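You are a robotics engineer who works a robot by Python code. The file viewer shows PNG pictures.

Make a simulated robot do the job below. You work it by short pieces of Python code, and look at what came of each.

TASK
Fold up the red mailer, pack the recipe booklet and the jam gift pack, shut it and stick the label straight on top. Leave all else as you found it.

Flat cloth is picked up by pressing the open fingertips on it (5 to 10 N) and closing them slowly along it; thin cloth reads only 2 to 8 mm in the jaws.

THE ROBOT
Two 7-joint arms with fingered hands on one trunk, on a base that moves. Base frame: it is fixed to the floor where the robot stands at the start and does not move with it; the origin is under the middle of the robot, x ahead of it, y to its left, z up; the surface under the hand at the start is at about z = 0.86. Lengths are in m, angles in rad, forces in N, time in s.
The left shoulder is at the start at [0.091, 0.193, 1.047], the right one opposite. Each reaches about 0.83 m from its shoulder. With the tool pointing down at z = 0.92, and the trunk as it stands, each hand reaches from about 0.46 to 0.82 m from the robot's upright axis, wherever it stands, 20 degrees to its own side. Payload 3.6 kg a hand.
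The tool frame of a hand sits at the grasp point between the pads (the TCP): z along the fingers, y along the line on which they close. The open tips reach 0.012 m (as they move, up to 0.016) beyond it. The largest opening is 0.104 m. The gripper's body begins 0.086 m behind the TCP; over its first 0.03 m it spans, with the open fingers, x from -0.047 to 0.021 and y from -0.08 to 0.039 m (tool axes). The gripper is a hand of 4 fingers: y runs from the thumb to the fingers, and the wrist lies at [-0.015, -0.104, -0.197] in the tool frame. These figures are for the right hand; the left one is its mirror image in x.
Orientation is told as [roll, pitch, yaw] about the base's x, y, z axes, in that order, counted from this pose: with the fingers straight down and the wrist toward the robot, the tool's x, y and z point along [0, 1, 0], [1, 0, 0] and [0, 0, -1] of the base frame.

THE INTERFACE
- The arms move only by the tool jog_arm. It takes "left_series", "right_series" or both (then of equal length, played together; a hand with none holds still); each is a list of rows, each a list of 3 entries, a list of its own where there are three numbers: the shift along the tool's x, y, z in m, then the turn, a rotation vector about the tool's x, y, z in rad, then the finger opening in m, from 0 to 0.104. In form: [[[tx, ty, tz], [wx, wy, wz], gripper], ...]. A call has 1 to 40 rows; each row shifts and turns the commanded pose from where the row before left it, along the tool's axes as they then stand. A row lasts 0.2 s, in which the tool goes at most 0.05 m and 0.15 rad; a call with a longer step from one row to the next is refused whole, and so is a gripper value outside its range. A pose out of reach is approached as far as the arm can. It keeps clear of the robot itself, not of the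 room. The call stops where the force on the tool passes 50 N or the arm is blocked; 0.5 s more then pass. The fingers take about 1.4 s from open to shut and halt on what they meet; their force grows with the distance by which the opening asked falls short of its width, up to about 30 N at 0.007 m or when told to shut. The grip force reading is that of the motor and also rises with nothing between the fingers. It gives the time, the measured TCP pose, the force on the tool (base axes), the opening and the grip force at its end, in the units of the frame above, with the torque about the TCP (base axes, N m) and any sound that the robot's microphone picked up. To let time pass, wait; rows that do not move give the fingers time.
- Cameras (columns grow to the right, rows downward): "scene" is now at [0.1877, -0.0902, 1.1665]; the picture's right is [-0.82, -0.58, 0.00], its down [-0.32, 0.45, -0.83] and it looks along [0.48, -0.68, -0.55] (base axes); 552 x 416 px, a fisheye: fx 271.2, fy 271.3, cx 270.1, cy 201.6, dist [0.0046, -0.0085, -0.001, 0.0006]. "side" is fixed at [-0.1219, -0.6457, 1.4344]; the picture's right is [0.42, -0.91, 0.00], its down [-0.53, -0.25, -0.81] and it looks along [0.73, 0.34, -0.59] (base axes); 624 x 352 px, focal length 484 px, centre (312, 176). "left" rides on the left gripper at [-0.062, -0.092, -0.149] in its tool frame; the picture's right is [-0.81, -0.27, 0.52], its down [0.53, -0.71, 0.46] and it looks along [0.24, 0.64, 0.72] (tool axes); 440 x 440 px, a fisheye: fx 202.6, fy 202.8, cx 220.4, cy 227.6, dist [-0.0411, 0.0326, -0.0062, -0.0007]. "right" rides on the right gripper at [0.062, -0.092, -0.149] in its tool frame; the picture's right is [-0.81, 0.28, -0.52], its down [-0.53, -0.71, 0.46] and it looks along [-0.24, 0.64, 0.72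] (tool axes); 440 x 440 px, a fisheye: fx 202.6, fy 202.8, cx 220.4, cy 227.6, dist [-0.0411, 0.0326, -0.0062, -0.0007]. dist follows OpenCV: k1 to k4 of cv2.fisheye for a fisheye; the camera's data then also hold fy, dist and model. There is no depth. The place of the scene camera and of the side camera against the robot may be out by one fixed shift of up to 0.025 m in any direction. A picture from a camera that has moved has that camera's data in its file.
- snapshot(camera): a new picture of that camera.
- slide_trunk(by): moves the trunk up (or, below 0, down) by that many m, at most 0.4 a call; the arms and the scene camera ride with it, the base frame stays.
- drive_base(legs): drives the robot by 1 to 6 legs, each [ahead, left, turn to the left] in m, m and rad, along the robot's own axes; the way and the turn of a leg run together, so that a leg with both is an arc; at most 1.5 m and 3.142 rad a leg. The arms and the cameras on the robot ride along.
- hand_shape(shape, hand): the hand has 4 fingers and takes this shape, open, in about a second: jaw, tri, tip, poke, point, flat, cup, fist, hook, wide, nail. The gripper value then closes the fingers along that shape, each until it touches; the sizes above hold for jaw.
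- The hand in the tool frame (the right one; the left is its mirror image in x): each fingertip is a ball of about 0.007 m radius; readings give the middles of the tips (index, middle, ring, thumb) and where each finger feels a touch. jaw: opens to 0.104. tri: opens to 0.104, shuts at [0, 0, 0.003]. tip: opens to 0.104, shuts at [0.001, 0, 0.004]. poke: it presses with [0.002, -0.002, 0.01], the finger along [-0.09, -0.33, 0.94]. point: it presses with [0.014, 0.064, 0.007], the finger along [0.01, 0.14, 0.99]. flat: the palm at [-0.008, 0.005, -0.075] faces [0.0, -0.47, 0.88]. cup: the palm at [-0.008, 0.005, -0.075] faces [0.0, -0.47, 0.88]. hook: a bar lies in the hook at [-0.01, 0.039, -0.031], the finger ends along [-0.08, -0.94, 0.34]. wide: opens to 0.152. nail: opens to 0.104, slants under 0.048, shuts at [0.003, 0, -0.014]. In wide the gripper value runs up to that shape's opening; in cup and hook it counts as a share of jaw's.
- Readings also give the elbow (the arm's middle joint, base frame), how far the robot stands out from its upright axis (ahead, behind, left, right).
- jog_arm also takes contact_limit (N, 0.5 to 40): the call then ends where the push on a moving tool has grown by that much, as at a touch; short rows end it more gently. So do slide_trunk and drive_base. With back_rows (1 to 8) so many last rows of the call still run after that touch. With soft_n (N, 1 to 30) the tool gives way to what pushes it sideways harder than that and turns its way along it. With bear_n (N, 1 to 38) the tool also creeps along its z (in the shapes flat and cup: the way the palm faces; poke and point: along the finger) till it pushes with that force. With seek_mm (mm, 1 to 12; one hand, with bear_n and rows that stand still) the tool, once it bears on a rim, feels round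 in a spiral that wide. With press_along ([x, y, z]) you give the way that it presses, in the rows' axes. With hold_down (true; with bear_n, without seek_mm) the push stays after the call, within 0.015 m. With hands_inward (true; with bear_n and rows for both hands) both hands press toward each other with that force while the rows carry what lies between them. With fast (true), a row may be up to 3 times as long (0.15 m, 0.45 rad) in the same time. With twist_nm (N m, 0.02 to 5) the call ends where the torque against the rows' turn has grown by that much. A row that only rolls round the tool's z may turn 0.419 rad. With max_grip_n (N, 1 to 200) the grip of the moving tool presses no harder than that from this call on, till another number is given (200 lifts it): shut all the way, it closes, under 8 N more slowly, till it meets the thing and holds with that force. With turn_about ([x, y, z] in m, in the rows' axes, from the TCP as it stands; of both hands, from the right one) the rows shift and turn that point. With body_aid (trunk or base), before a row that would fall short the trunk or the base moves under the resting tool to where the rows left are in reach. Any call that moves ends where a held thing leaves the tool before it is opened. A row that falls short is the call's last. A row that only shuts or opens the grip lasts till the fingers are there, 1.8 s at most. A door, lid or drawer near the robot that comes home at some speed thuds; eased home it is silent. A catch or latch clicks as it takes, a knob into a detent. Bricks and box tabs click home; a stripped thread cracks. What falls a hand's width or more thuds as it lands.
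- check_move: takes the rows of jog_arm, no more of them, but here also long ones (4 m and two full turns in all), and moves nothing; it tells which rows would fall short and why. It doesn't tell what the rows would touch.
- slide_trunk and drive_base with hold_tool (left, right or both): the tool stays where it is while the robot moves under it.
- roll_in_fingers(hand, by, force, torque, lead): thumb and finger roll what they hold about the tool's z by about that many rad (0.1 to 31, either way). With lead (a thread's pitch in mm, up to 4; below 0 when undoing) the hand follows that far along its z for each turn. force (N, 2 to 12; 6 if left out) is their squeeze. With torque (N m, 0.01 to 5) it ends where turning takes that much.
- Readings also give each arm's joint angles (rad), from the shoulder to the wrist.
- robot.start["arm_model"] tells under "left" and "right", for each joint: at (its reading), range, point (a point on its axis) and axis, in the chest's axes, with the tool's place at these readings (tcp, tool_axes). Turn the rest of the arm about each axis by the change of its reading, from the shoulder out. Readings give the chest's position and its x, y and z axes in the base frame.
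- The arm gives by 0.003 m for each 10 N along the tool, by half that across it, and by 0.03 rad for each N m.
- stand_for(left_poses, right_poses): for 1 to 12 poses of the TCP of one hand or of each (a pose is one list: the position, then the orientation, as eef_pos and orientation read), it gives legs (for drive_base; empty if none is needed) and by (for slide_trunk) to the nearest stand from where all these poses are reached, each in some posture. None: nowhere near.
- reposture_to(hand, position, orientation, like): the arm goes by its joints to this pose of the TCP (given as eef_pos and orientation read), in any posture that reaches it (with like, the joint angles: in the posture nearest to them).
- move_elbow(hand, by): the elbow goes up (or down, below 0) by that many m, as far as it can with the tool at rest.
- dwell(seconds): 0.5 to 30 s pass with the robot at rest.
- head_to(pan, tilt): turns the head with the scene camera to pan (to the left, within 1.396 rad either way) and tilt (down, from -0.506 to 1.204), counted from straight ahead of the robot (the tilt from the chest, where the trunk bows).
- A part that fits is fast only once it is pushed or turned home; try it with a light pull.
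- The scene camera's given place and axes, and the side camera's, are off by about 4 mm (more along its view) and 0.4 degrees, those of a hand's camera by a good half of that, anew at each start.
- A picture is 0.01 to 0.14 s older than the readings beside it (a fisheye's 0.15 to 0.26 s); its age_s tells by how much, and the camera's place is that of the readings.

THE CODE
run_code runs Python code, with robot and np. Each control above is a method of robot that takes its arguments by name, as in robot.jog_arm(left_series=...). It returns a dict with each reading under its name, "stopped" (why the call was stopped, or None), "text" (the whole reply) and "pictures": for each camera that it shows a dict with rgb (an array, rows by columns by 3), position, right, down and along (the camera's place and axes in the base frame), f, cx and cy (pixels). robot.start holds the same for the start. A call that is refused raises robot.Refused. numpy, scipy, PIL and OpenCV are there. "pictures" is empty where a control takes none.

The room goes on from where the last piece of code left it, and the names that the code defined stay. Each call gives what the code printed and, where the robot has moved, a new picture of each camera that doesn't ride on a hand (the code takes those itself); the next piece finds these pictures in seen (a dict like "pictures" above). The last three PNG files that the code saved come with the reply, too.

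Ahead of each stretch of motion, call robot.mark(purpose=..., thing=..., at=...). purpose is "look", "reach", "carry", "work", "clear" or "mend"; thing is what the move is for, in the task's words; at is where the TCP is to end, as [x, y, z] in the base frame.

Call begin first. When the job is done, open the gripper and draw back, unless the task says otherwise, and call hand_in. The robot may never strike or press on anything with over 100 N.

Request:
begin()

```text
The code runs in /workdir/runs/start0.
time_s: 0.0
left_eef_pos: [0.4826, -0.054, 1.0815]
left_orientation: [0.0, 0.001, -0.001]
left_wrist_force: [-0.2, -0.9, 0.1]
left_torque: [-0.01, -0.02, 0.0]
left_finger_gap: 0.1039
left_grip_force: 0.0
left_shape: jaw
left_fingertips: [[-0.0061, 0.0575, 0.0034], [0.0113, 0.0586, 0.0041], [0.0277, 0.0608, 0.0002], [0.0, -0.0598, 0.0017]]
left_joint angles: [2.468, 0.161, -1.094, 1.721, 1.239, -2.011, 1.396]
left_elbow: [0.3892, 0.2176, 1.1442]
right_eef_pos: [0.3585, -0.4338, 1.0314]
right_orientation: [0.0, 0.0, 0.0]
right_wrist_force: [0.4, 0.4, 0.0]
right_torque: [0.0, -0.01, 0.01]
right_finger_gap: 0.1036
right_grip_force: 0.1
right_shape: jaw
right_fingertips: [[0.0057, 0.0585, 0.0029], [-0.0107, 0.0592, 0.0043], [-0.0282, 0.0591, -0.0003], [-0.0006, -0.0591, 0.0018]]
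right_joint angles: [0.517, 1.307, 1.061, 2.082, 1.543, -1.92, 0.297]
right_elbow: [0.098, -0.5027, 0.9881]
trunk travel left (down, up): [-0.275, 0.261]
robot x, y, heading: [-0.0024, -0.0003, 0.004]
stands out: [0.558, 0.288, 0.28, 0.563]
chest position: [0.0753, 0.0008, 1.0571]
chest axes: [[0.8142, 0.0, -0.5806], [0.0, 1.0, 0.0], [0.5806, 0.0, 0.8142]]
head pan, tilt: [-0.953, 0.586]
at 0 s; pictures: scene, side
```

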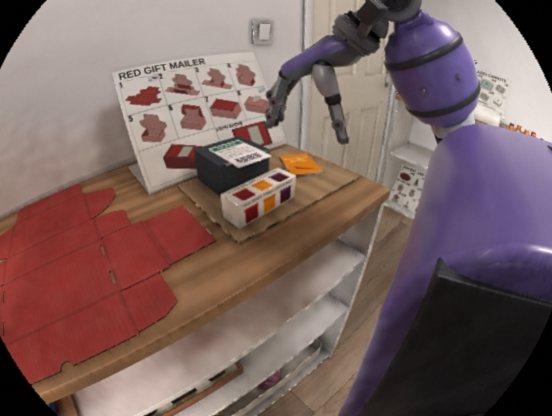

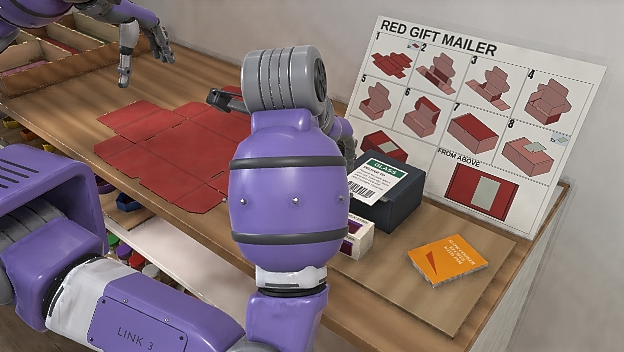

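```python
import os, json
from PIL import Image
print(os.getcwd())
print(robot.start.keys())
def save(p,name,scale=2,crop=None):
    im=Image.fromarray(np.asarray(p['rgb']).astype(np.uint8))
    if crop: im=im.crop(crop)
    im=im.resize((int(im.width*scale),int(im.height*scale)),Image.LANCZOS)
    im.save(name)
P={}
for c in ['scene','side','left','right']:
    r=robot.snapshot(camera=c)
    P[c]=r['pictures'][c]
    print(c,{k:v for k,v in P[c].items() if k!='rgb'})
save(P['side'],'side_sheet.png',5,(330,0,624,260))
save(P['left'],'left.png',2.5)
save(P['right'],'right.png',2.5)
print(robot.start['arm_model'])
print(robot.start['text'])
```

```text
/workdir/runs/start0
dict_keys(['stopped', 'text', 'time_s', 'left_eef_pos', 'left_orientation', 'left_wrist_force', 'left_torque', 'left_finger_gap', 'left_grip_force', 'left_shape', 'left_fingertips', 'left_joint angles', 'left_elbow', 'right_eef_pos', 'right_orientation', 'right_wrist_force', 'right_torque', 'right_finger_gap', 'right_grip_force', 'right_shape', 'right_fingertips', 'right_joint angles', 'right_elbow', 'trunk travel left (down, up)', 'robot x, y, heading', 'stands out', 'chest position', 'chest axes', 'head pan, tilt', 'pictures', 'arm_model'])
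scene {'position': array([ 0.1877, -0.0902,  1.1665]), 'right': array([-0.8155, -0.5788,  0.    ]), 'down': array([-0.3202,  0.4512, -0.833 ]), 'along': array([ 0.4821, -0.6793, -0.5533]), 'f': 271.2, 'cx': 270.1, 'cy': 201.6, 'fy': 271.3, 'dist': array([ 0.0046, -0.0085, -0.001 ,  0.0006]), 'model': 'fisheye', 'age_s': 0.161}
side {'position': array([-0.1219, -0.6457,  1.4344]), 'right': array([ 0.4211, -0.907 ,  0.    ]), 'down': array([-0.5319, -0.247 , -0.81  ]), 'along': array([ 0.7346,  0.3411, -0.5865]), 'f': 483.6, 'cx': 312.0, 'cy': 176.0, 'age_s': 0.101}
left {'position': array([ 0.3891, -0.1152,  1.2307]), 'right': array([-0.2752, -0.8106, -0.517 ]), 'down': array([-0.7137,  0.5325, -0.455 ]), 'along': array([ 0.6441,  0.2437, -0.725 ]), 'f': 202.6, 'cx': 220.4, 'cy': 227.6, 'fy': 202.8, 'dist': array([-0.0411,  0.0326, -0.0062, -0.0007]), 'model': 'fisheye', 'age_s': 0.189}
right {'position': array([ 0.2672, -0.3734,  1.1807]), 'right': array([ 0.2758, -0.8106,  0.5167]), 'down': array([-0.7123, -0.5333, -0.4564]), 'along': array([ 0.6454, -0.2422, -0.7244]), 'f': 202.6, 'cx': 220.4, 'cy': 227.6, 'fy': 202.8, 'dist': array([-0.0411,  0.0326, -0.0062, -0.0007]), 'model': 'fisheye', 'age_s': 0.221}
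{'left': {'at': [2.46737, 0.16074, -1.09502, 1.72072, 1.23849, -2.0101, 1.39696], 'range': [[-1.15192, 2.96706], [-0.40143, 2.56563], [-2.56563, 2.56563], [0.03491, 2.51327], [-2.86234, 2.86234], [-2.00713, 2.00713], [-3.00197, 3.00197]], 'point': [[0.02, 0.1246, 0.0], [0.02, 0.1926, 0.0], [0.0777, 0.2076, 0.0722], [0.2044, 0.2169, 0.2522], [0.188, 0.1356, 0.3017], [0.1179, -0.039, 0.3561], [0.1703, -0.039, 0.3395]], 'axis': [[0.0, -1.0, 0.0], [-0.7812, 0.0, 0.6242], [-0.6162, -0.16, -0.7712], [0.7402, -0.4522, -0.4976], [0.3581, 0.8915, -0.2774], [-0.2965, -0.1732, -0.9392], [-0.9536, -0.0003, 0.3011]], 'slides': [False, False, False, False, False, False, False], 'tcp': [0.3174, -0.054, 0.256], 'tool_axes': [[-0.0004, 1.0, -0.0002], [0.8144, 0.0004, 0.5804], [0.5804, 0.0001, -0.8144]]}, 'right': {'at': [0.51644, 1.30812, 1.06099, 2.082, 1.54287, -1.91969, 0.29671], 'range': [[-1.15192, 2.96706], [-0.40143, 2.56563], [-2.56563, 2.56563], [0.03491, 2.51327], [-2.86234, 2.86234], [-2.00713, 2.00713], [-3.00197, 3.00197]], 'point': [[0.02, -0.1246, 0.0], [0.02, -0.1926, 0.0], [0.032, -0.283, -0.0211], [0.0602, -0.5005, -0.0421], [0.0585, -0.503, 0.0546], [0.0476, -0.4492, 0.2425], [0.1001, -0.4492, 0.226]], 'axis': [[0.0, -1.0, 0.0], [-0.8696, 0.0, -0.4938], [0.1282, -0.9657, -0.2258], [-0.9917, -0.1267, -0.0212], [-0.0556, 0.2748, 0.9599], [0.088, -0.9563, 0.2788], [0.9536, 0.0, -0.3009]], 'slides': [False, False, False, False, False, False, False], 'tcp': [0.2472, -0.4342, 0.1426], 'tool_axes': [[0.0, 1.0, 0.0001], [0.8142, 0.0, 0.5805], [0.5805, 0.0001, -0.8142]]}}
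time_s: 0.0
left_eef_pos: [0.4826, -0.054, 1.0815]
left_orientation: [0.0, 0.001, -0.001]
left_wrist_force: [-0.2, -0.9, 0.1]
left_torque: [-0.01, -0.02, 0.0]
left_finger_gap: 0.1039
left_grip_force: 0.0
left_shape: jaw
left_fingertips: [[-0.0061, 0.0575, 0.0034], [0.0113, 0.0586, 0.0041], [0.0277, 0.0608, 0.0002], [0.0, -0.0598, 0.0017]]
left_joint angles: [2.468, 0.161, -1.094, 1.721, 1.239, -2.011, 1.396]
left_elbow: [0.3892, 0.2176, 1.1442]
right_eef_pos: [0.3585, -0.4338, 1.0314]
right_orientation: [0.0, 0.0, 0.0]
right_wrist_force: [0.4, 0.4, 0.0]
right_torque: [0.0, -0.01, 0.01]
right_finger_gap: 0.1036
right_grip_force: 0.1
right_shape: jaw
right_fingertips: [[0.0057, 0.0585, 0.0029], [-0.0107, 0.0592, 0.0043], [-0.0282, 0.0591, -0.0003], [-0.0006, -0.0591, 0.0018]]
right_joint angles: [0.517, 1.307, 1.061, 2.082, 1.543, -1.92, 0.297]
right_elbow: [0.098, -0.5027, 0.9881]
trunk travel left (down, up): [-0.275, 0.261]
robot x, y, heading: [-0.0024, -0.0003, 0.004]
stands out: [0.558, 0.288, 0.28, 0.563]
chest position: [0.0753, 0.0008, 1.0571]
chest axes: [[0.8142, 0.0, -0.5806], [0.0, 1.0, 0.0], [0.5806, 0.0, 0.8142]]
head pan, tilt: [-0.953, 0.586]
at 0 s; pictures: side_sheet.png, left.png, right.png
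```

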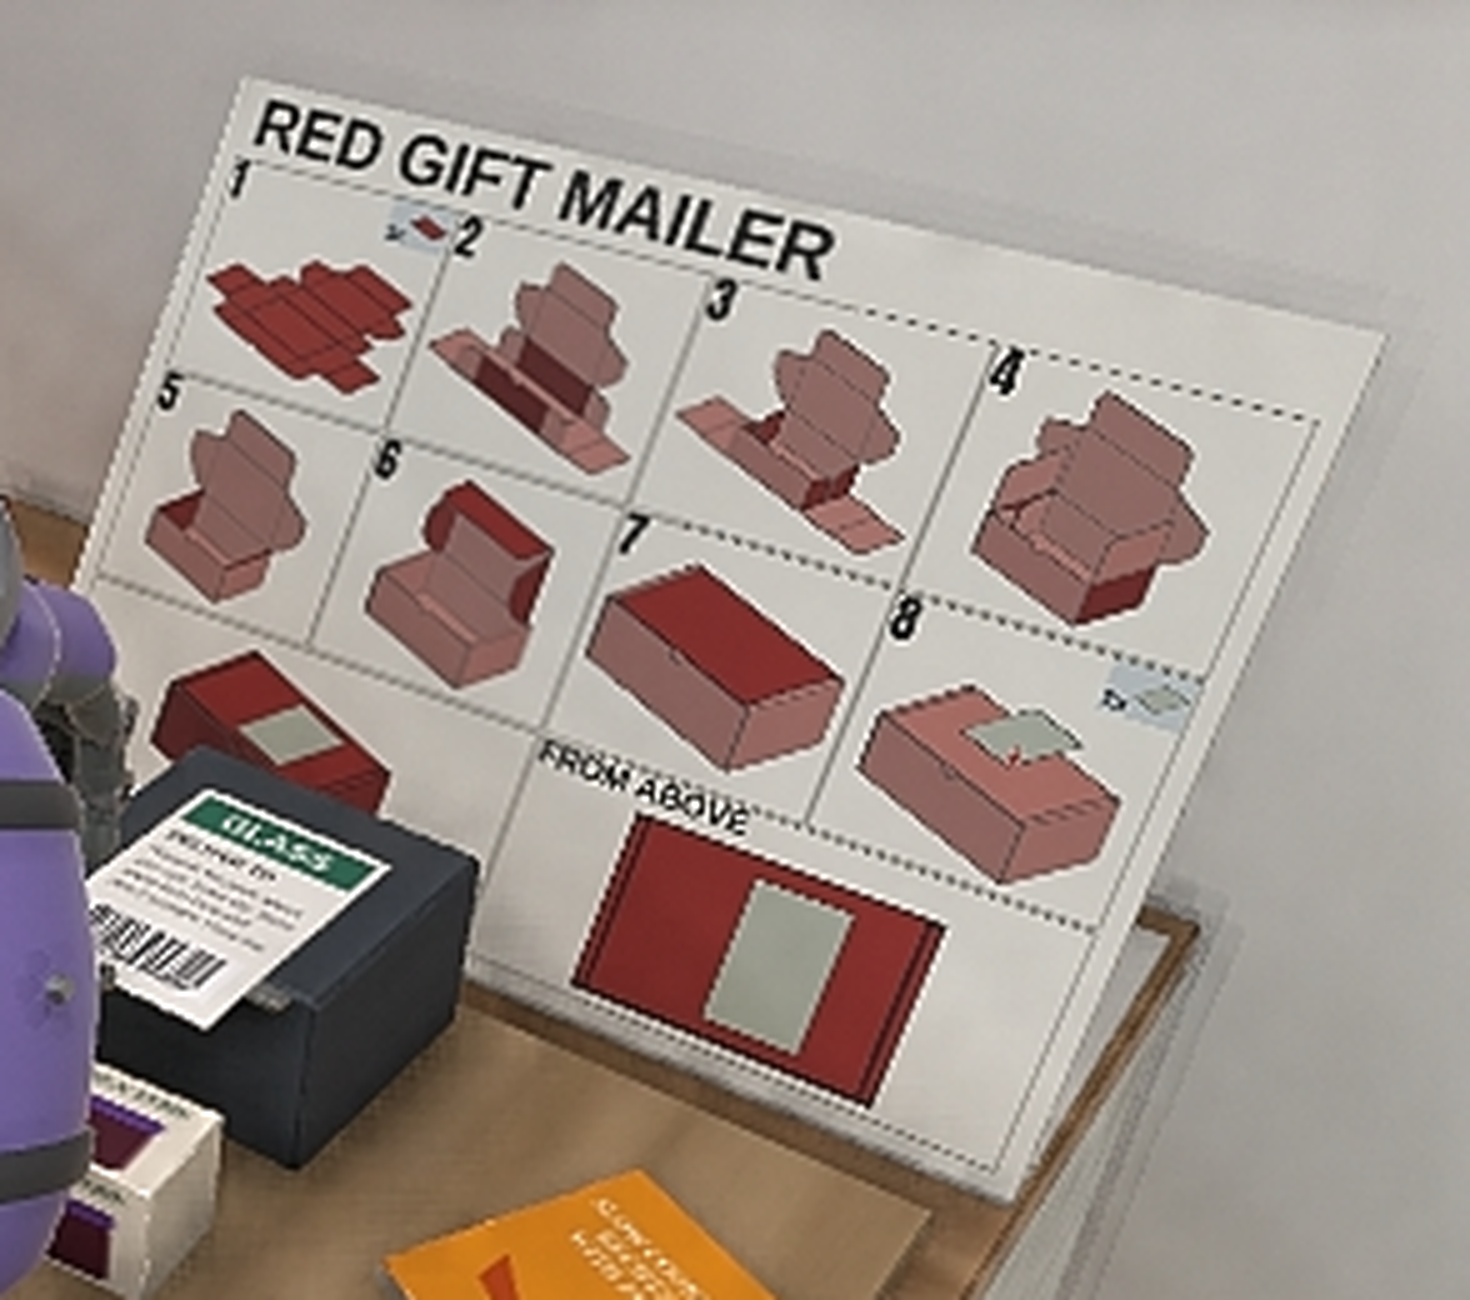

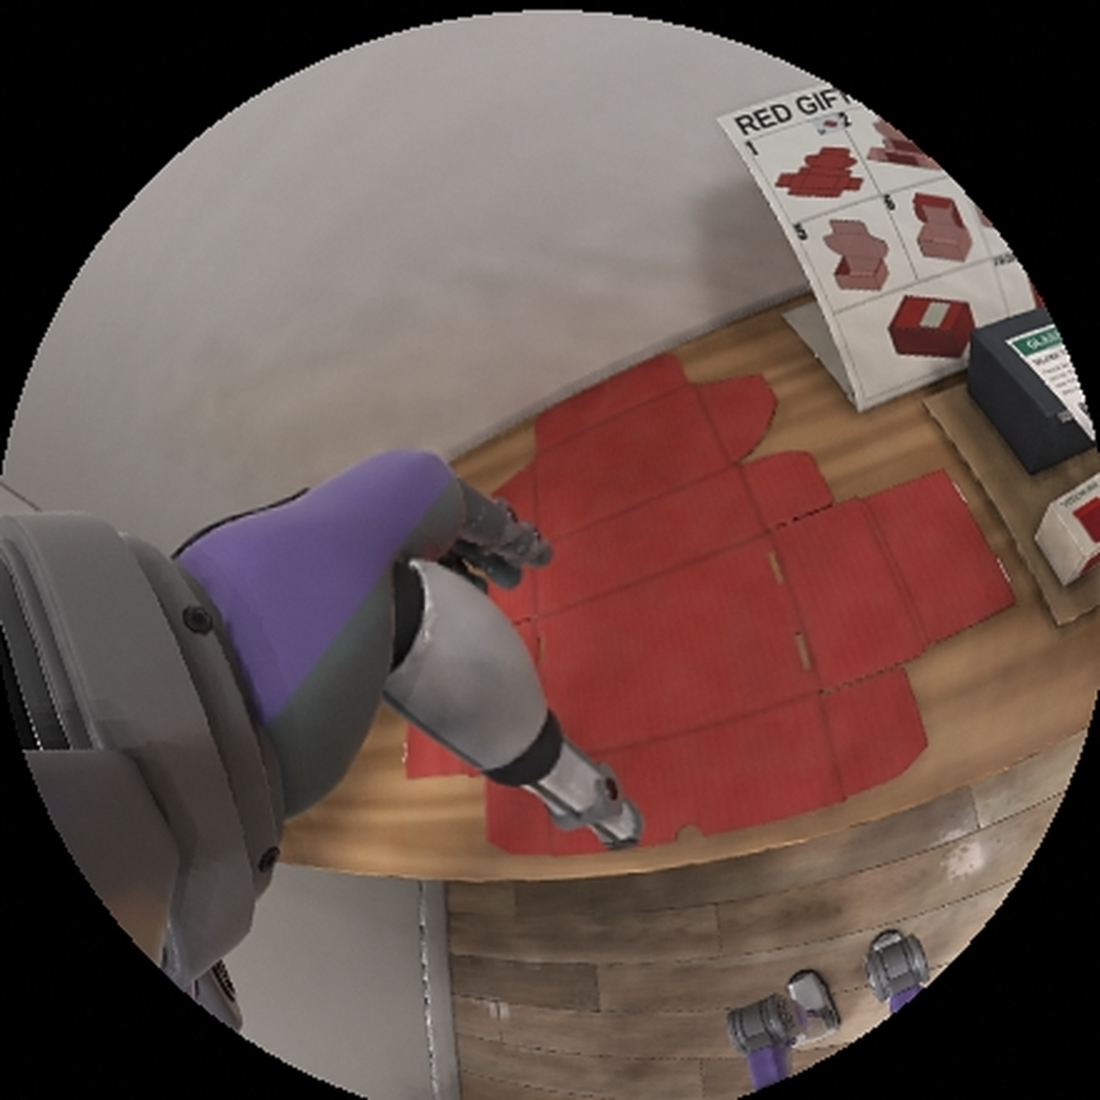

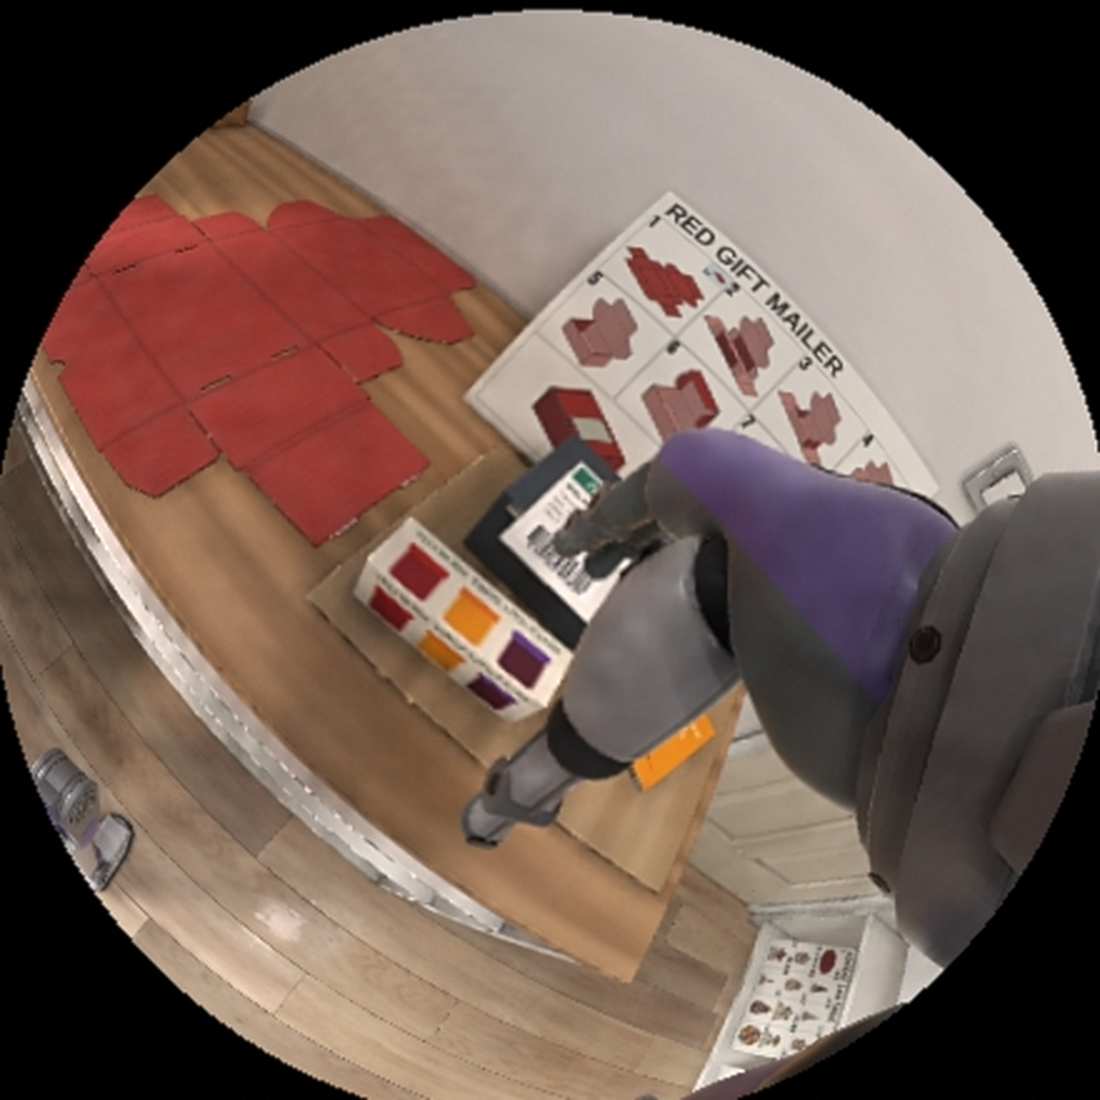

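```python
import cv2
from PIL import ImageDraw
def proj(p,X):
    X=np.asarray(X,float); d=X-np.asarray(p['position'])
    x=d@np.asarray(p['right']); y=d@np.asarray(p['down']); z=d@np.asarray(p['along'])
    if p.get('model')=='fisheye':
        r=np.hypot(x,y); th=np.arctan2(r,z); k=p['dist']
        thd=th*(1+k[0]*th**2+k[1]*th**4+k[2]*th**6+k[3]*th**8)
        s=thd/np.maximum(r,1e-9)
        return np.stack([p['cx']+p['f']*x*s,p['cy']+p['fy']*y*s],-1)
    z=np.maximum(z,1e-6)
    return np.stack([p['cx']+p['f']*x/z,p['cy']+p['f']*y/z],-1)
def ray(p,u,v):
    if p.get('model')=='fisheye':
        a=(u-p['cx'])/p['f']; b=(v-p['cy'])/p['fy']; thd=np.hypot(a,b); k=p['dist']; th=thd
        for _ in range(30):
            th=thd/(1+k[0]*th**2+k[1]*th**4+k[2]*th**6+k[3]*th**8)
        c=np.array([a/thd*np.sin(th),b/thd*np.sin(th),np.cos(th)])
    else:
        c=np.array([(u-p['cx'])/p['f'],(v-p['cy'])/p['f'],1.]); c/=np.linalg.norm(c)
    d=c[0]*np.asarray(p['right'])+c[1]*np.asarray(p['down'])+c[2]*np.asarray(p['along'])
    return d/np.linalg.norm(d)
def hit(p,u,v,z):
    d=ray(p,u,v); o=np.asarray(p['position']); return o+d*(z-o[2])/d[2]
def tri(obs):
    A=np.zeros((3,3)); b=np.zeros(3)
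    for p,u,v in obs:
        d=ray(p,u,v); M=np.eye(3)-np.outer(d,d); A+=M; b+=M@np.asarray(p['position'])
    X=np.linalg.solve(A,b)
    res=[np.linalg.norm(np.cross(X-np.asarray(p['position']),ray(p,u,v))) for p,u,v in obs]
    return X,np.round(res,4)
def ortho(p,z,xr,yr,res=0.0007,grid=0.05,name=None):
    xs=np.arange(xr[1],xr[0],-res); ys=np.arange(yr[1],yr[0],-res)
    Xg,Yg=np.meshgrid(xs,ys,indexing='ij')
    uv=proj(p,np.stack([Xg,Yg,np.full_like(Xg,z)],-1)).astype(np.float32)
    im=cv2.remap(np.asarray(p['rgb']).astype(np.uint8),uv[...,0],uv[...,1],cv2.INTER_CUBIC)
    I=Image.fromarray(im); D=ImageDraw.Draw(I)
    if grid:
        for x in np.arange(np.ceil(xr[0]/grid)*grid,xr[1],grid):
            r=(xr[1]-x)/res; D.text((2,r-5),'%.2f'%x,fill=(0,255,255))
            for y in np.arange(np.ceil(yr[0]/grid)*grid,yr[1],grid):
                c=(yr[1]-y)/res; D.line([c-3,r,c+3,r],fill=(0,255,255)); D.line([c,r-3,c,r+3],fill=(0,255,255))
        for y in np.arange(np.ceil(yr[0]/grid)*grid,yr[1],grid):
            D.text(((yr[1]-y)/res-12,2),'%.2f'%y,fill=(0,255,255))
    if name: I.save(name)
    return I
P0=dict(P)
for c in ['left','right','side']:
    ortho(P[c],0.86,(0.15,0.85),(-0.75,0.35),0.0008,name='o_%s.png'%c)
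```

```text
at 0 s; pictures: o_left.png, o_right.png, o_side.png
```

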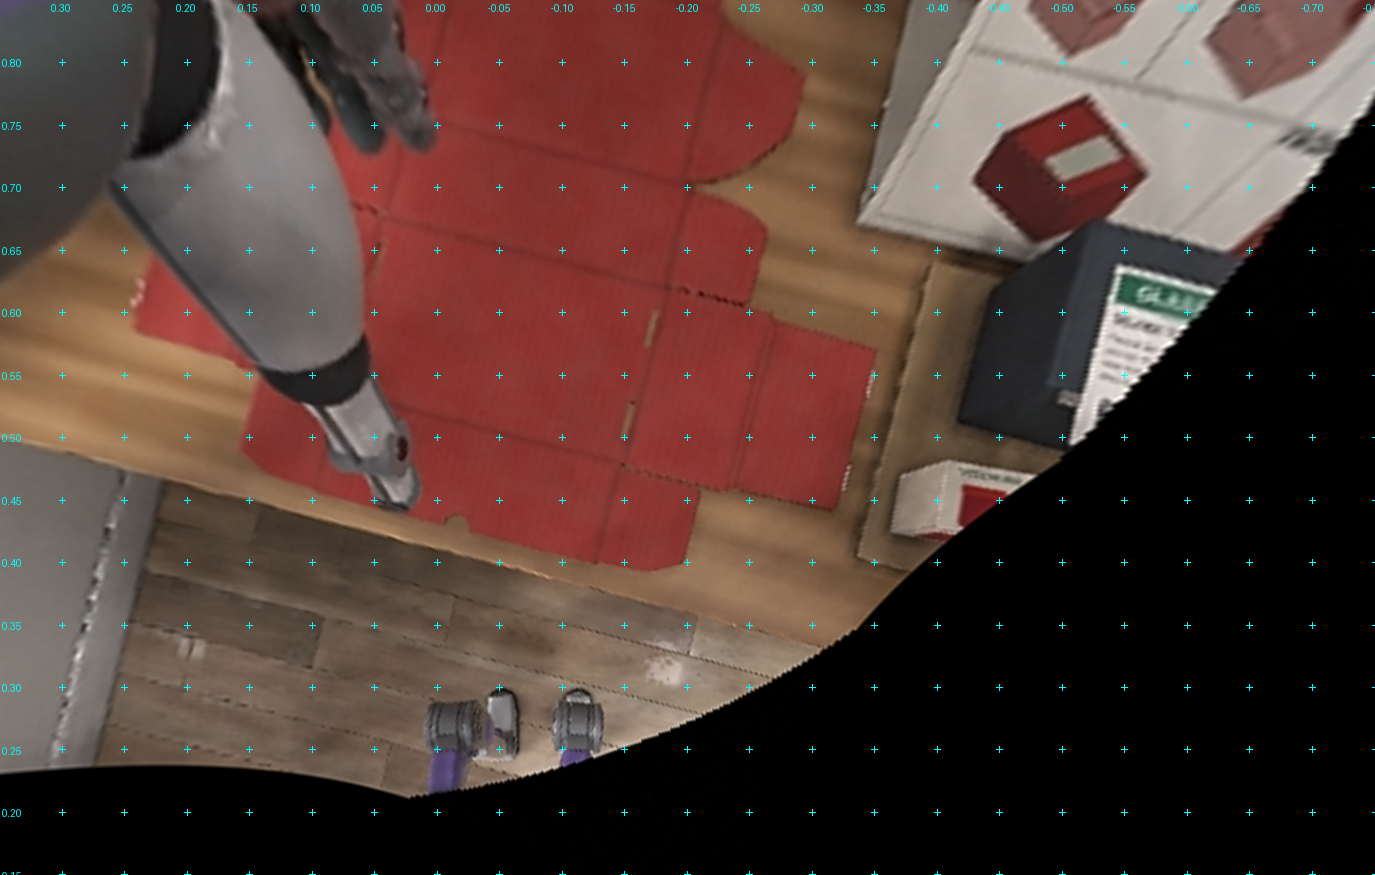

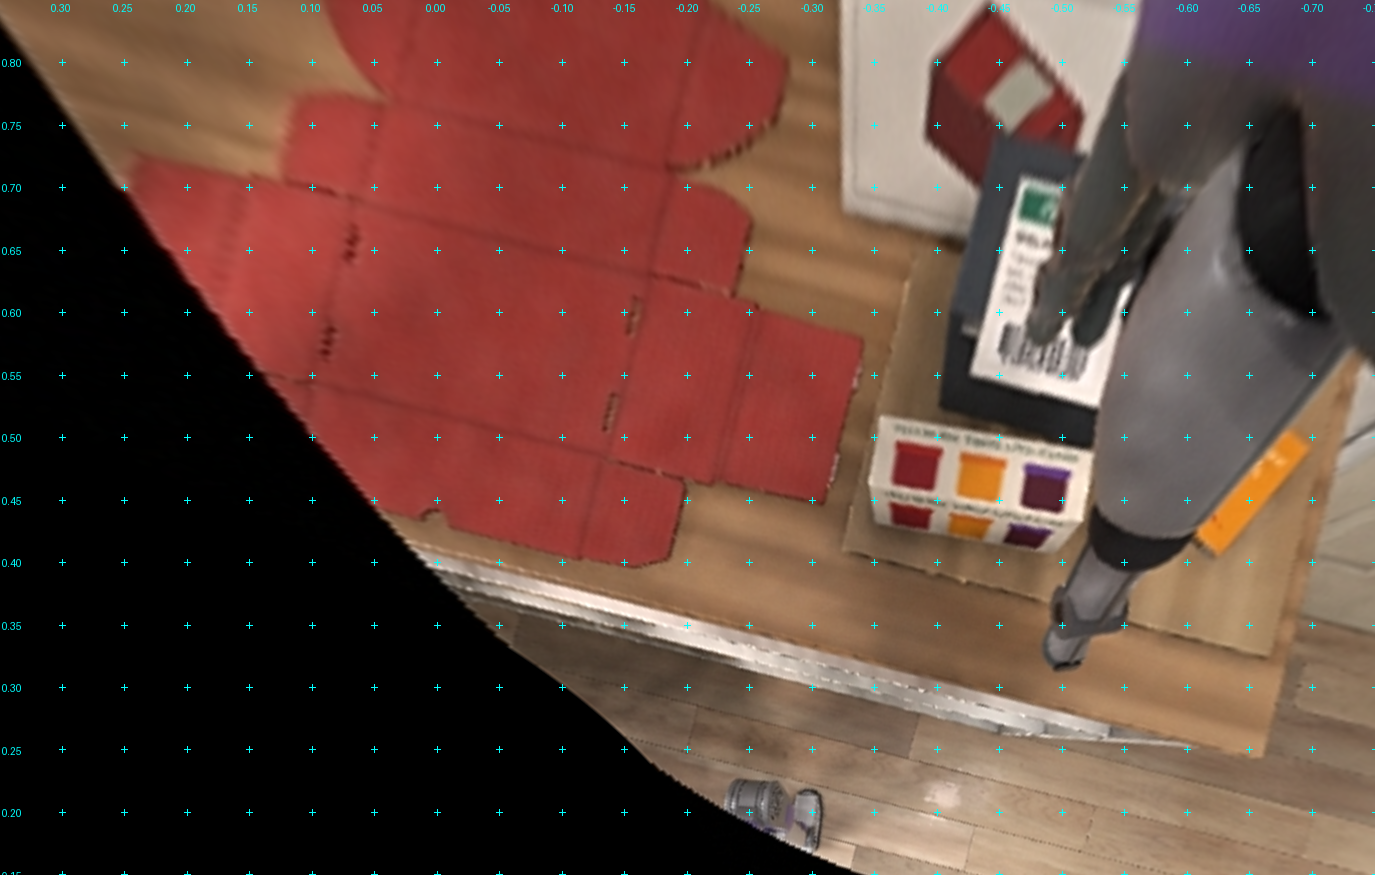

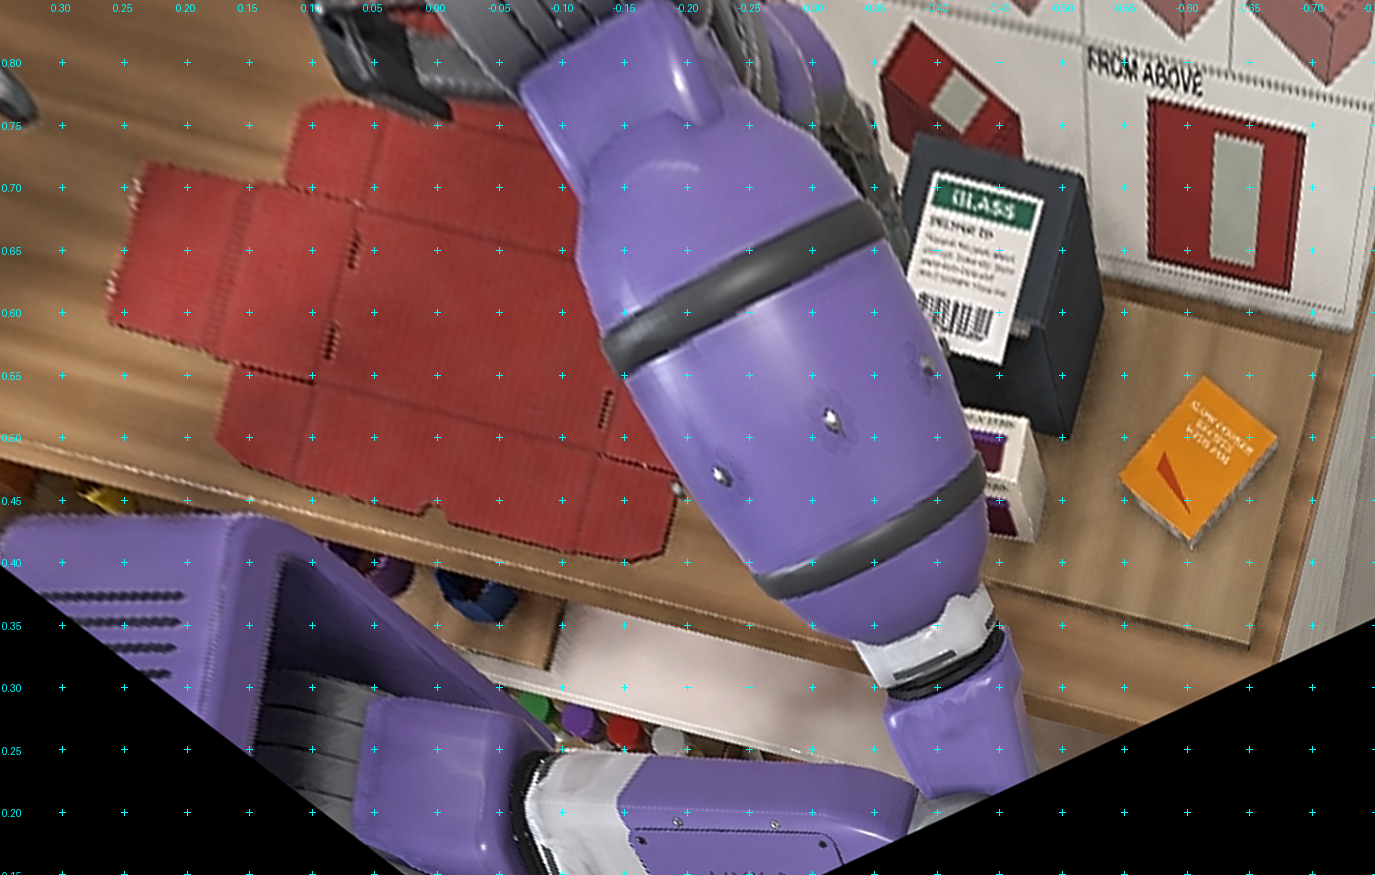

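```python
def zoom(p,box,scale,name,step=10,pts=None,lines=None):
    im=Image.fromarray(np.asarray(p['rgb']).astype(np.uint8)).crop(box)
    im=im.resize((int(im.width*scale),int(im.height*scale)),Image.BICUBIC)
    D=ImageDraw.Draw(im)
    f=lambda u,v:((u-box[0]+0.5)*scale,(v-box[1]+0.5)*scale)
    if step:
        for u in range(int(np.ceil(box[0]/step)*step),box[2],step):
            x,_=f(u,0); D.line([x,0,x,6],fill=(0,255,255)); D.text((x-8,7),str(u),fill=(0,255,255))
        for v in range(int(np.ceil(box[1]/step)*step),box[3],step):
            _,y=f(0,v); D.line([0,y,6,y],fill=(0,255,255)); D.text((8,y-5),str(v),fill=(0,255,255))
    if pts is not None:
        for X in pts:
            x,y=f(*proj(p,X)); D.ellipse([x-2,y-2,x+2,y+2],outline=(0,255,0))
    if lines is not None:
        for L in lines:
            L=np.asarray(L,float)
            for a,b in zip(L[:-1],L[1:]):
                q=proj(p,a+np.linspace(0,1,8)[:,None]*(b-a))
                D.line([f(*t) for t in q],fill=(0,255,0),width=1)
    im.save(name)
zoom(P['left'],(150,130,420,360),5,'a.png')
zoom(P['right'],(0,60,210,240),6,'b.png')
zoom(P['side'],(80,80,270,230),7,'c.png')
```

```text
at 0 s; pictures: a.png, b.png, c.png
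```

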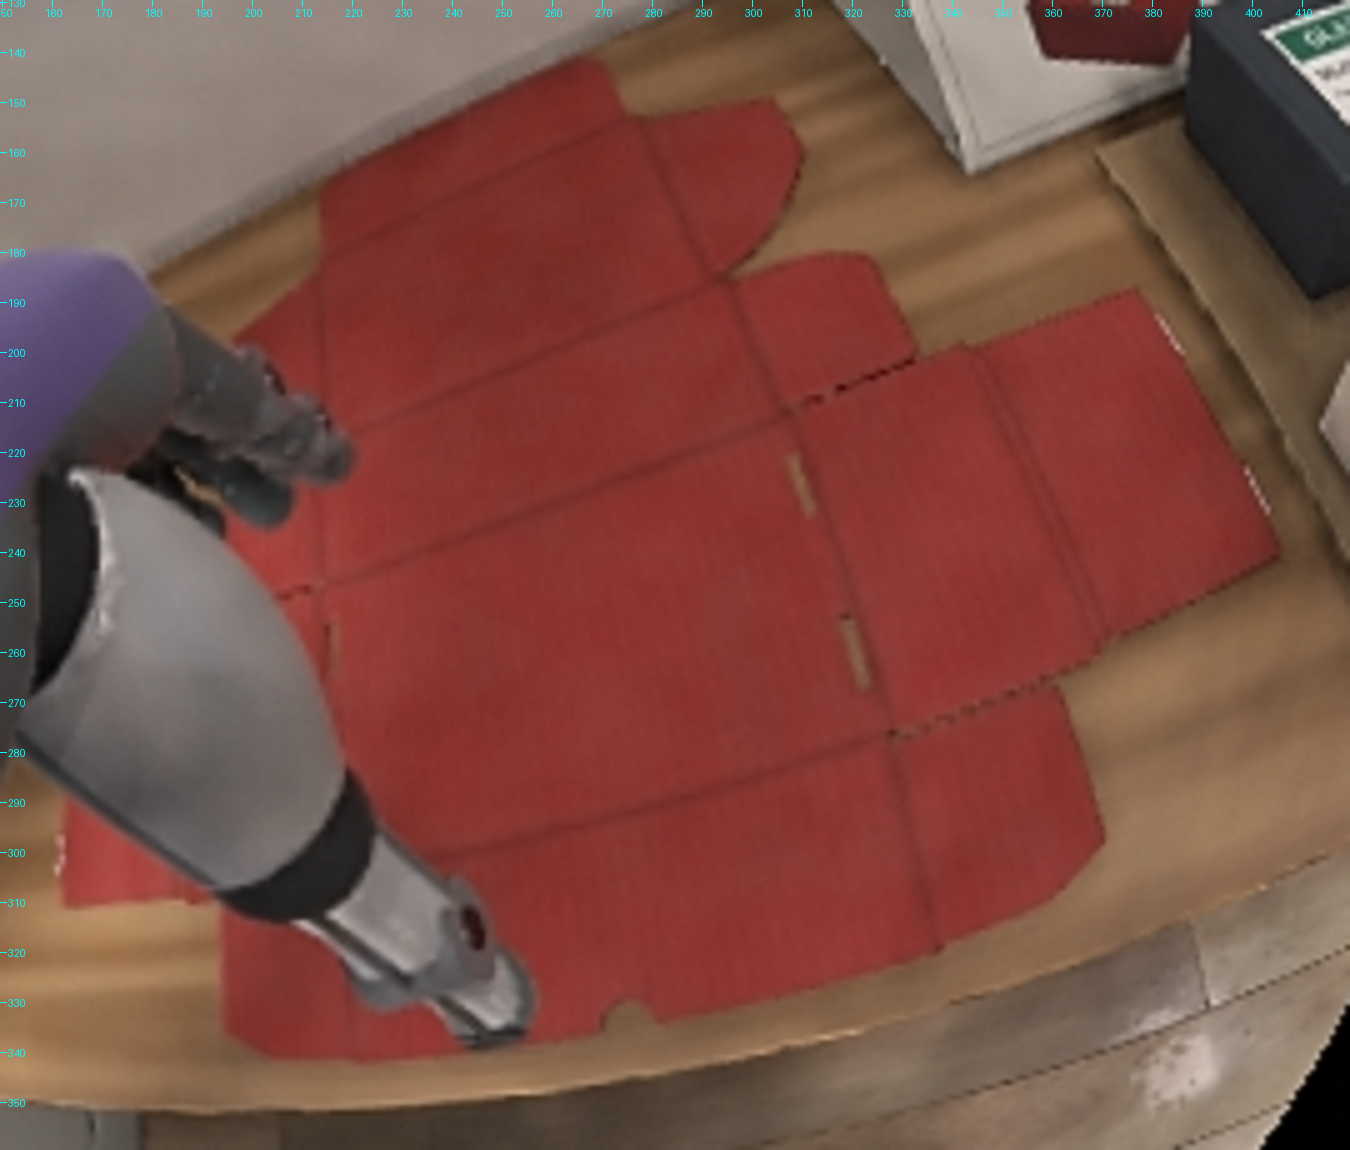

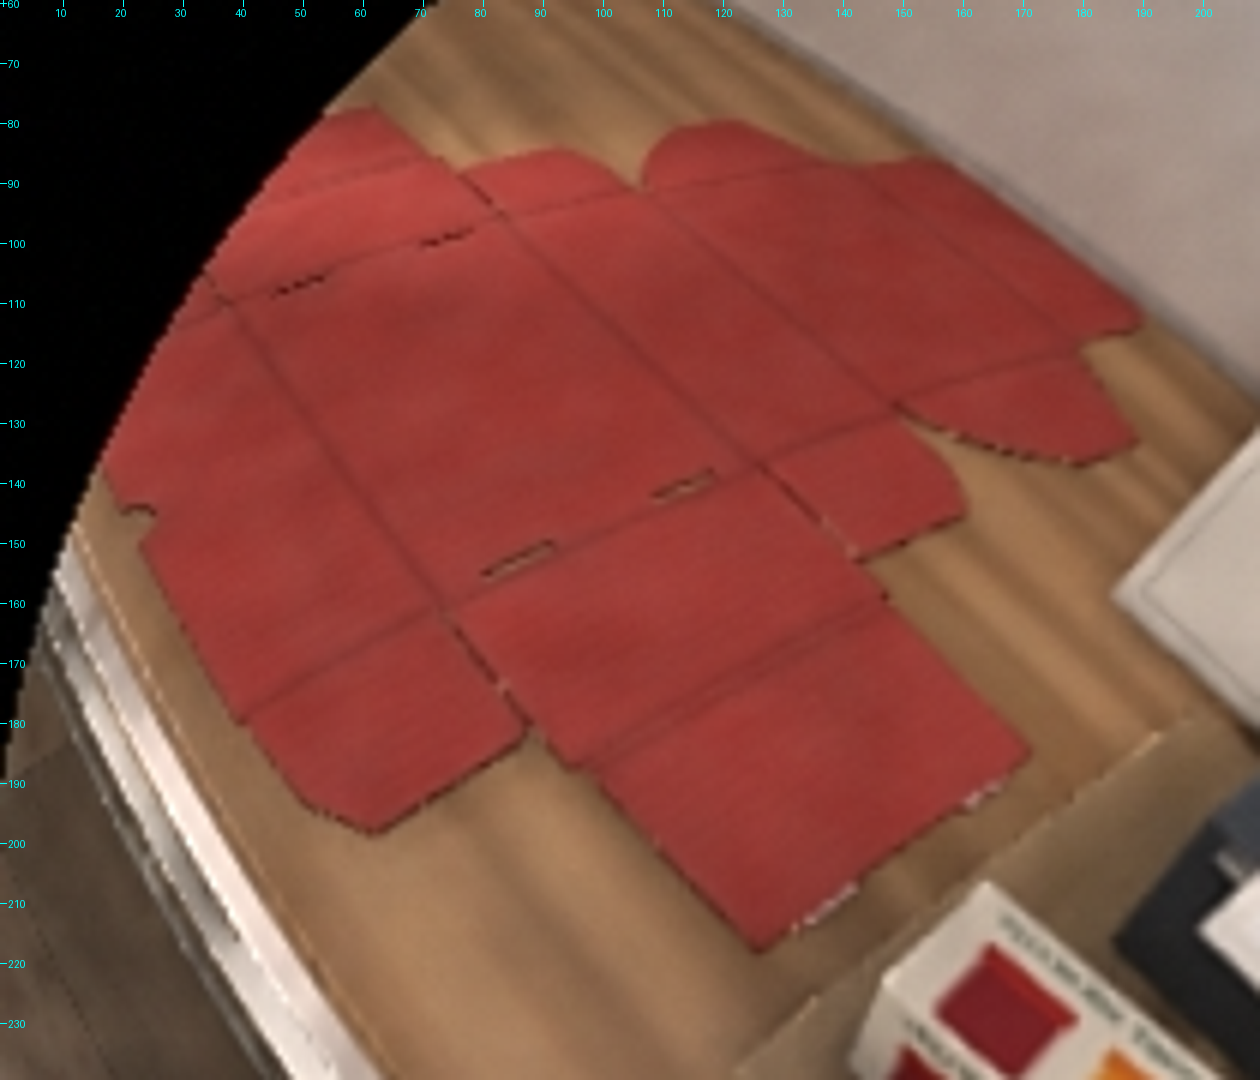

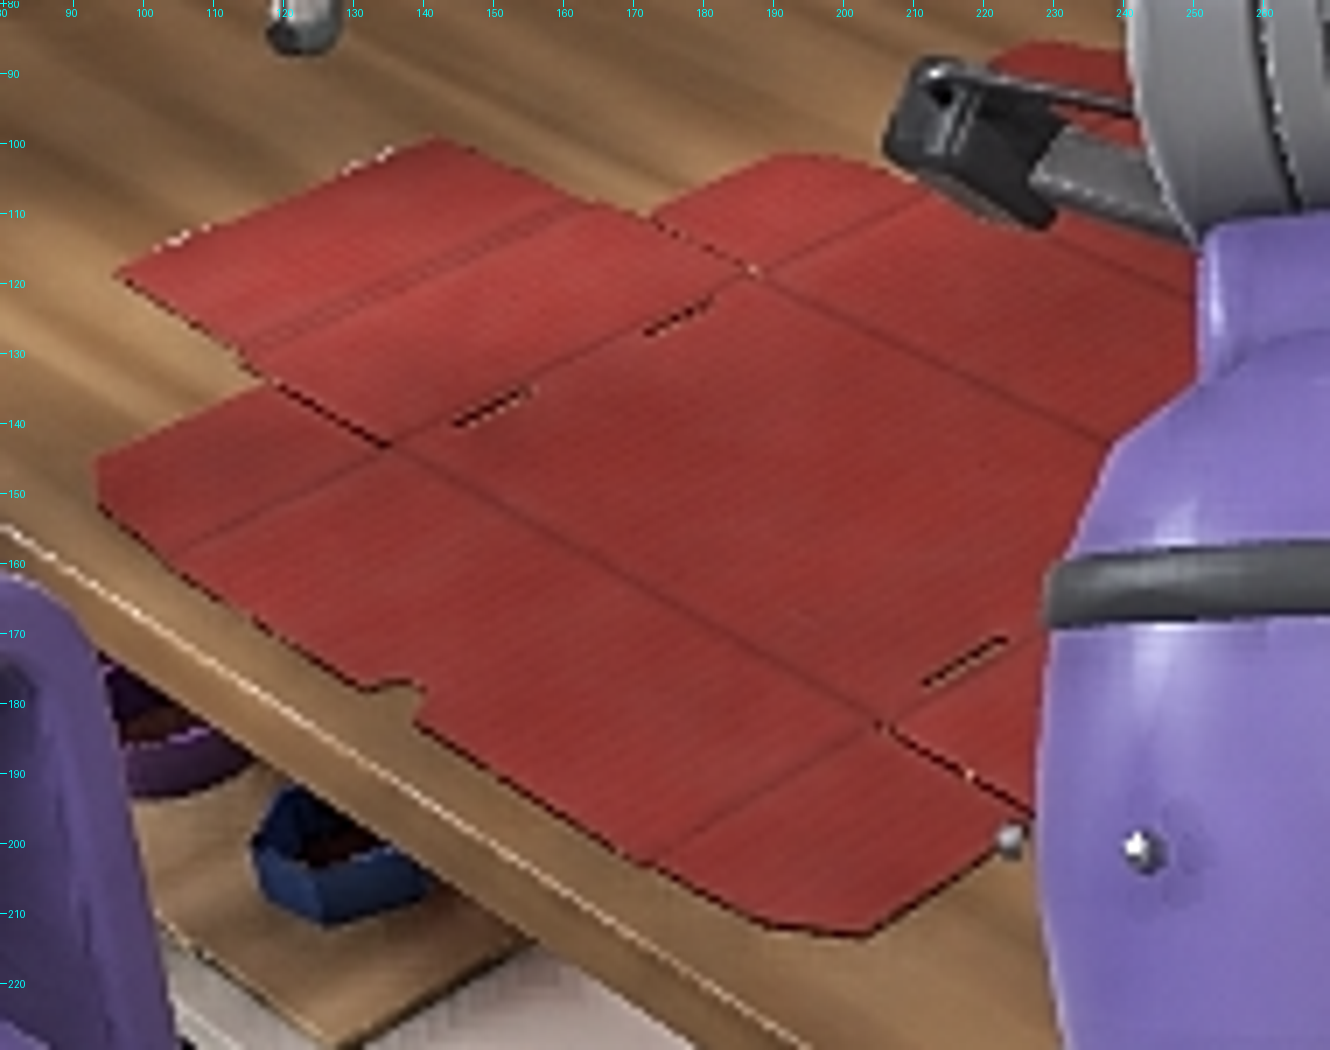

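```python
def Lz(x,y): return (P0['left'],150+x/5-0.5,130+y/5-0.5)
def Rz(x,y): return (P0['right'],0+x/6-0.5,60+y/6-0.5)
def Sz(x,y): return (P0['side'],80+x/7-0.5,80+y/7-0.5)
C={'base_FR':[Lz(889,735),Rz(445,612)],
'base_BR':[Lz(793,410),Rz(757,464)],
'base_BL':[Lz(322,586),Rz(503,214)],
'fw_topR':[Lz(939,948),Rz(240,723)],
'earFR_a':[Lz(1057,686),Rz(528,735)],
'earFR_b':[Lz(1105,840),Rz(375,834)],
'inR_F':[Lz(1281,553),Rz(760,953)],
'inR_B':[Lz(1137,287),Rz(1032,751)],
'earBR_a':[Lz(917,355),Rz(858,560)],
'lid_hR':[Lz(718,279),Rz(893,402)],
'dustR':[Lz(773,98),Rz(1139,440)],
'tuckR':[Lz(600,58),Rz(1143,322)],
'sheet':[Lz(970,174),Rz(1112,595)],
'notch':[Lz(657,1021),Rz(139,546)],
'slot1':[Lz(855,653),Rz(520,561)],
'slot2':[Lz(802,485),Rz(684,486)],
}
for k,v in C.items():
    X,r=tri(v); print(k,X.round(4),r)
```

```text
base_FR [ 0.4751 -0.1454  0.8731] [0.0004 0.0004]
base_BR [ 0.6055 -0.1828  0.8824] [0.0002 0.0002]
base_BL [0.6565 0.0311 0.8874] [0.0001 0.0001]
fw_topR [ 0.3986 -0.1254  0.8741] [0.0015 0.0015]
earFR_a [ 0.4546 -0.2062  0.8747] [0.0001 0.0001]
earFR_b [ 0.3987 -0.1922  0.8734] [0.001 0.001]
inR_F [ 0.4408 -0.3108  0.8716] [0.0001 0.0001]
inR_B [ 0.5626 -0.3415  0.8765] [0.0004 0.0004]
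earBR_a [ 0.5981 -0.2418  0.8752] [0.0003 0.0003]
lid_hR [ 0.6859 -0.1944  0.8817] [0.0004 0.0004]
dustR [ 0.7687 -0.2854  0.8801] [0.0007 0.0007]
tuckR [ 0.874  -0.2342  0.8835] [0.0005 0.0005]
sheet [ 0.66   -0.3267  0.8765] [0.0009 0.0009]
notch [ 0.4223 -0.0281  0.8752] [0.0021 0.0021]
slot1 [ 0.5079 -0.15    0.8756] [0.0002 0.0002]
slot2 [ 0.5777 -0.1685  0.8781] [0.0004 0.0004]
at 0 s; pictures: none, as the robot has not moved
```

```python
zoom(P['left'],(140,170,280,360),6,'a.png')
zoom(P['scene'],(170,0,420,250),5,'b.png')
zoom(P['side'],(330,130,530,330),6,'c.png')
```

```text
at 0 s; pictures: a.png, b.png, c.png
```

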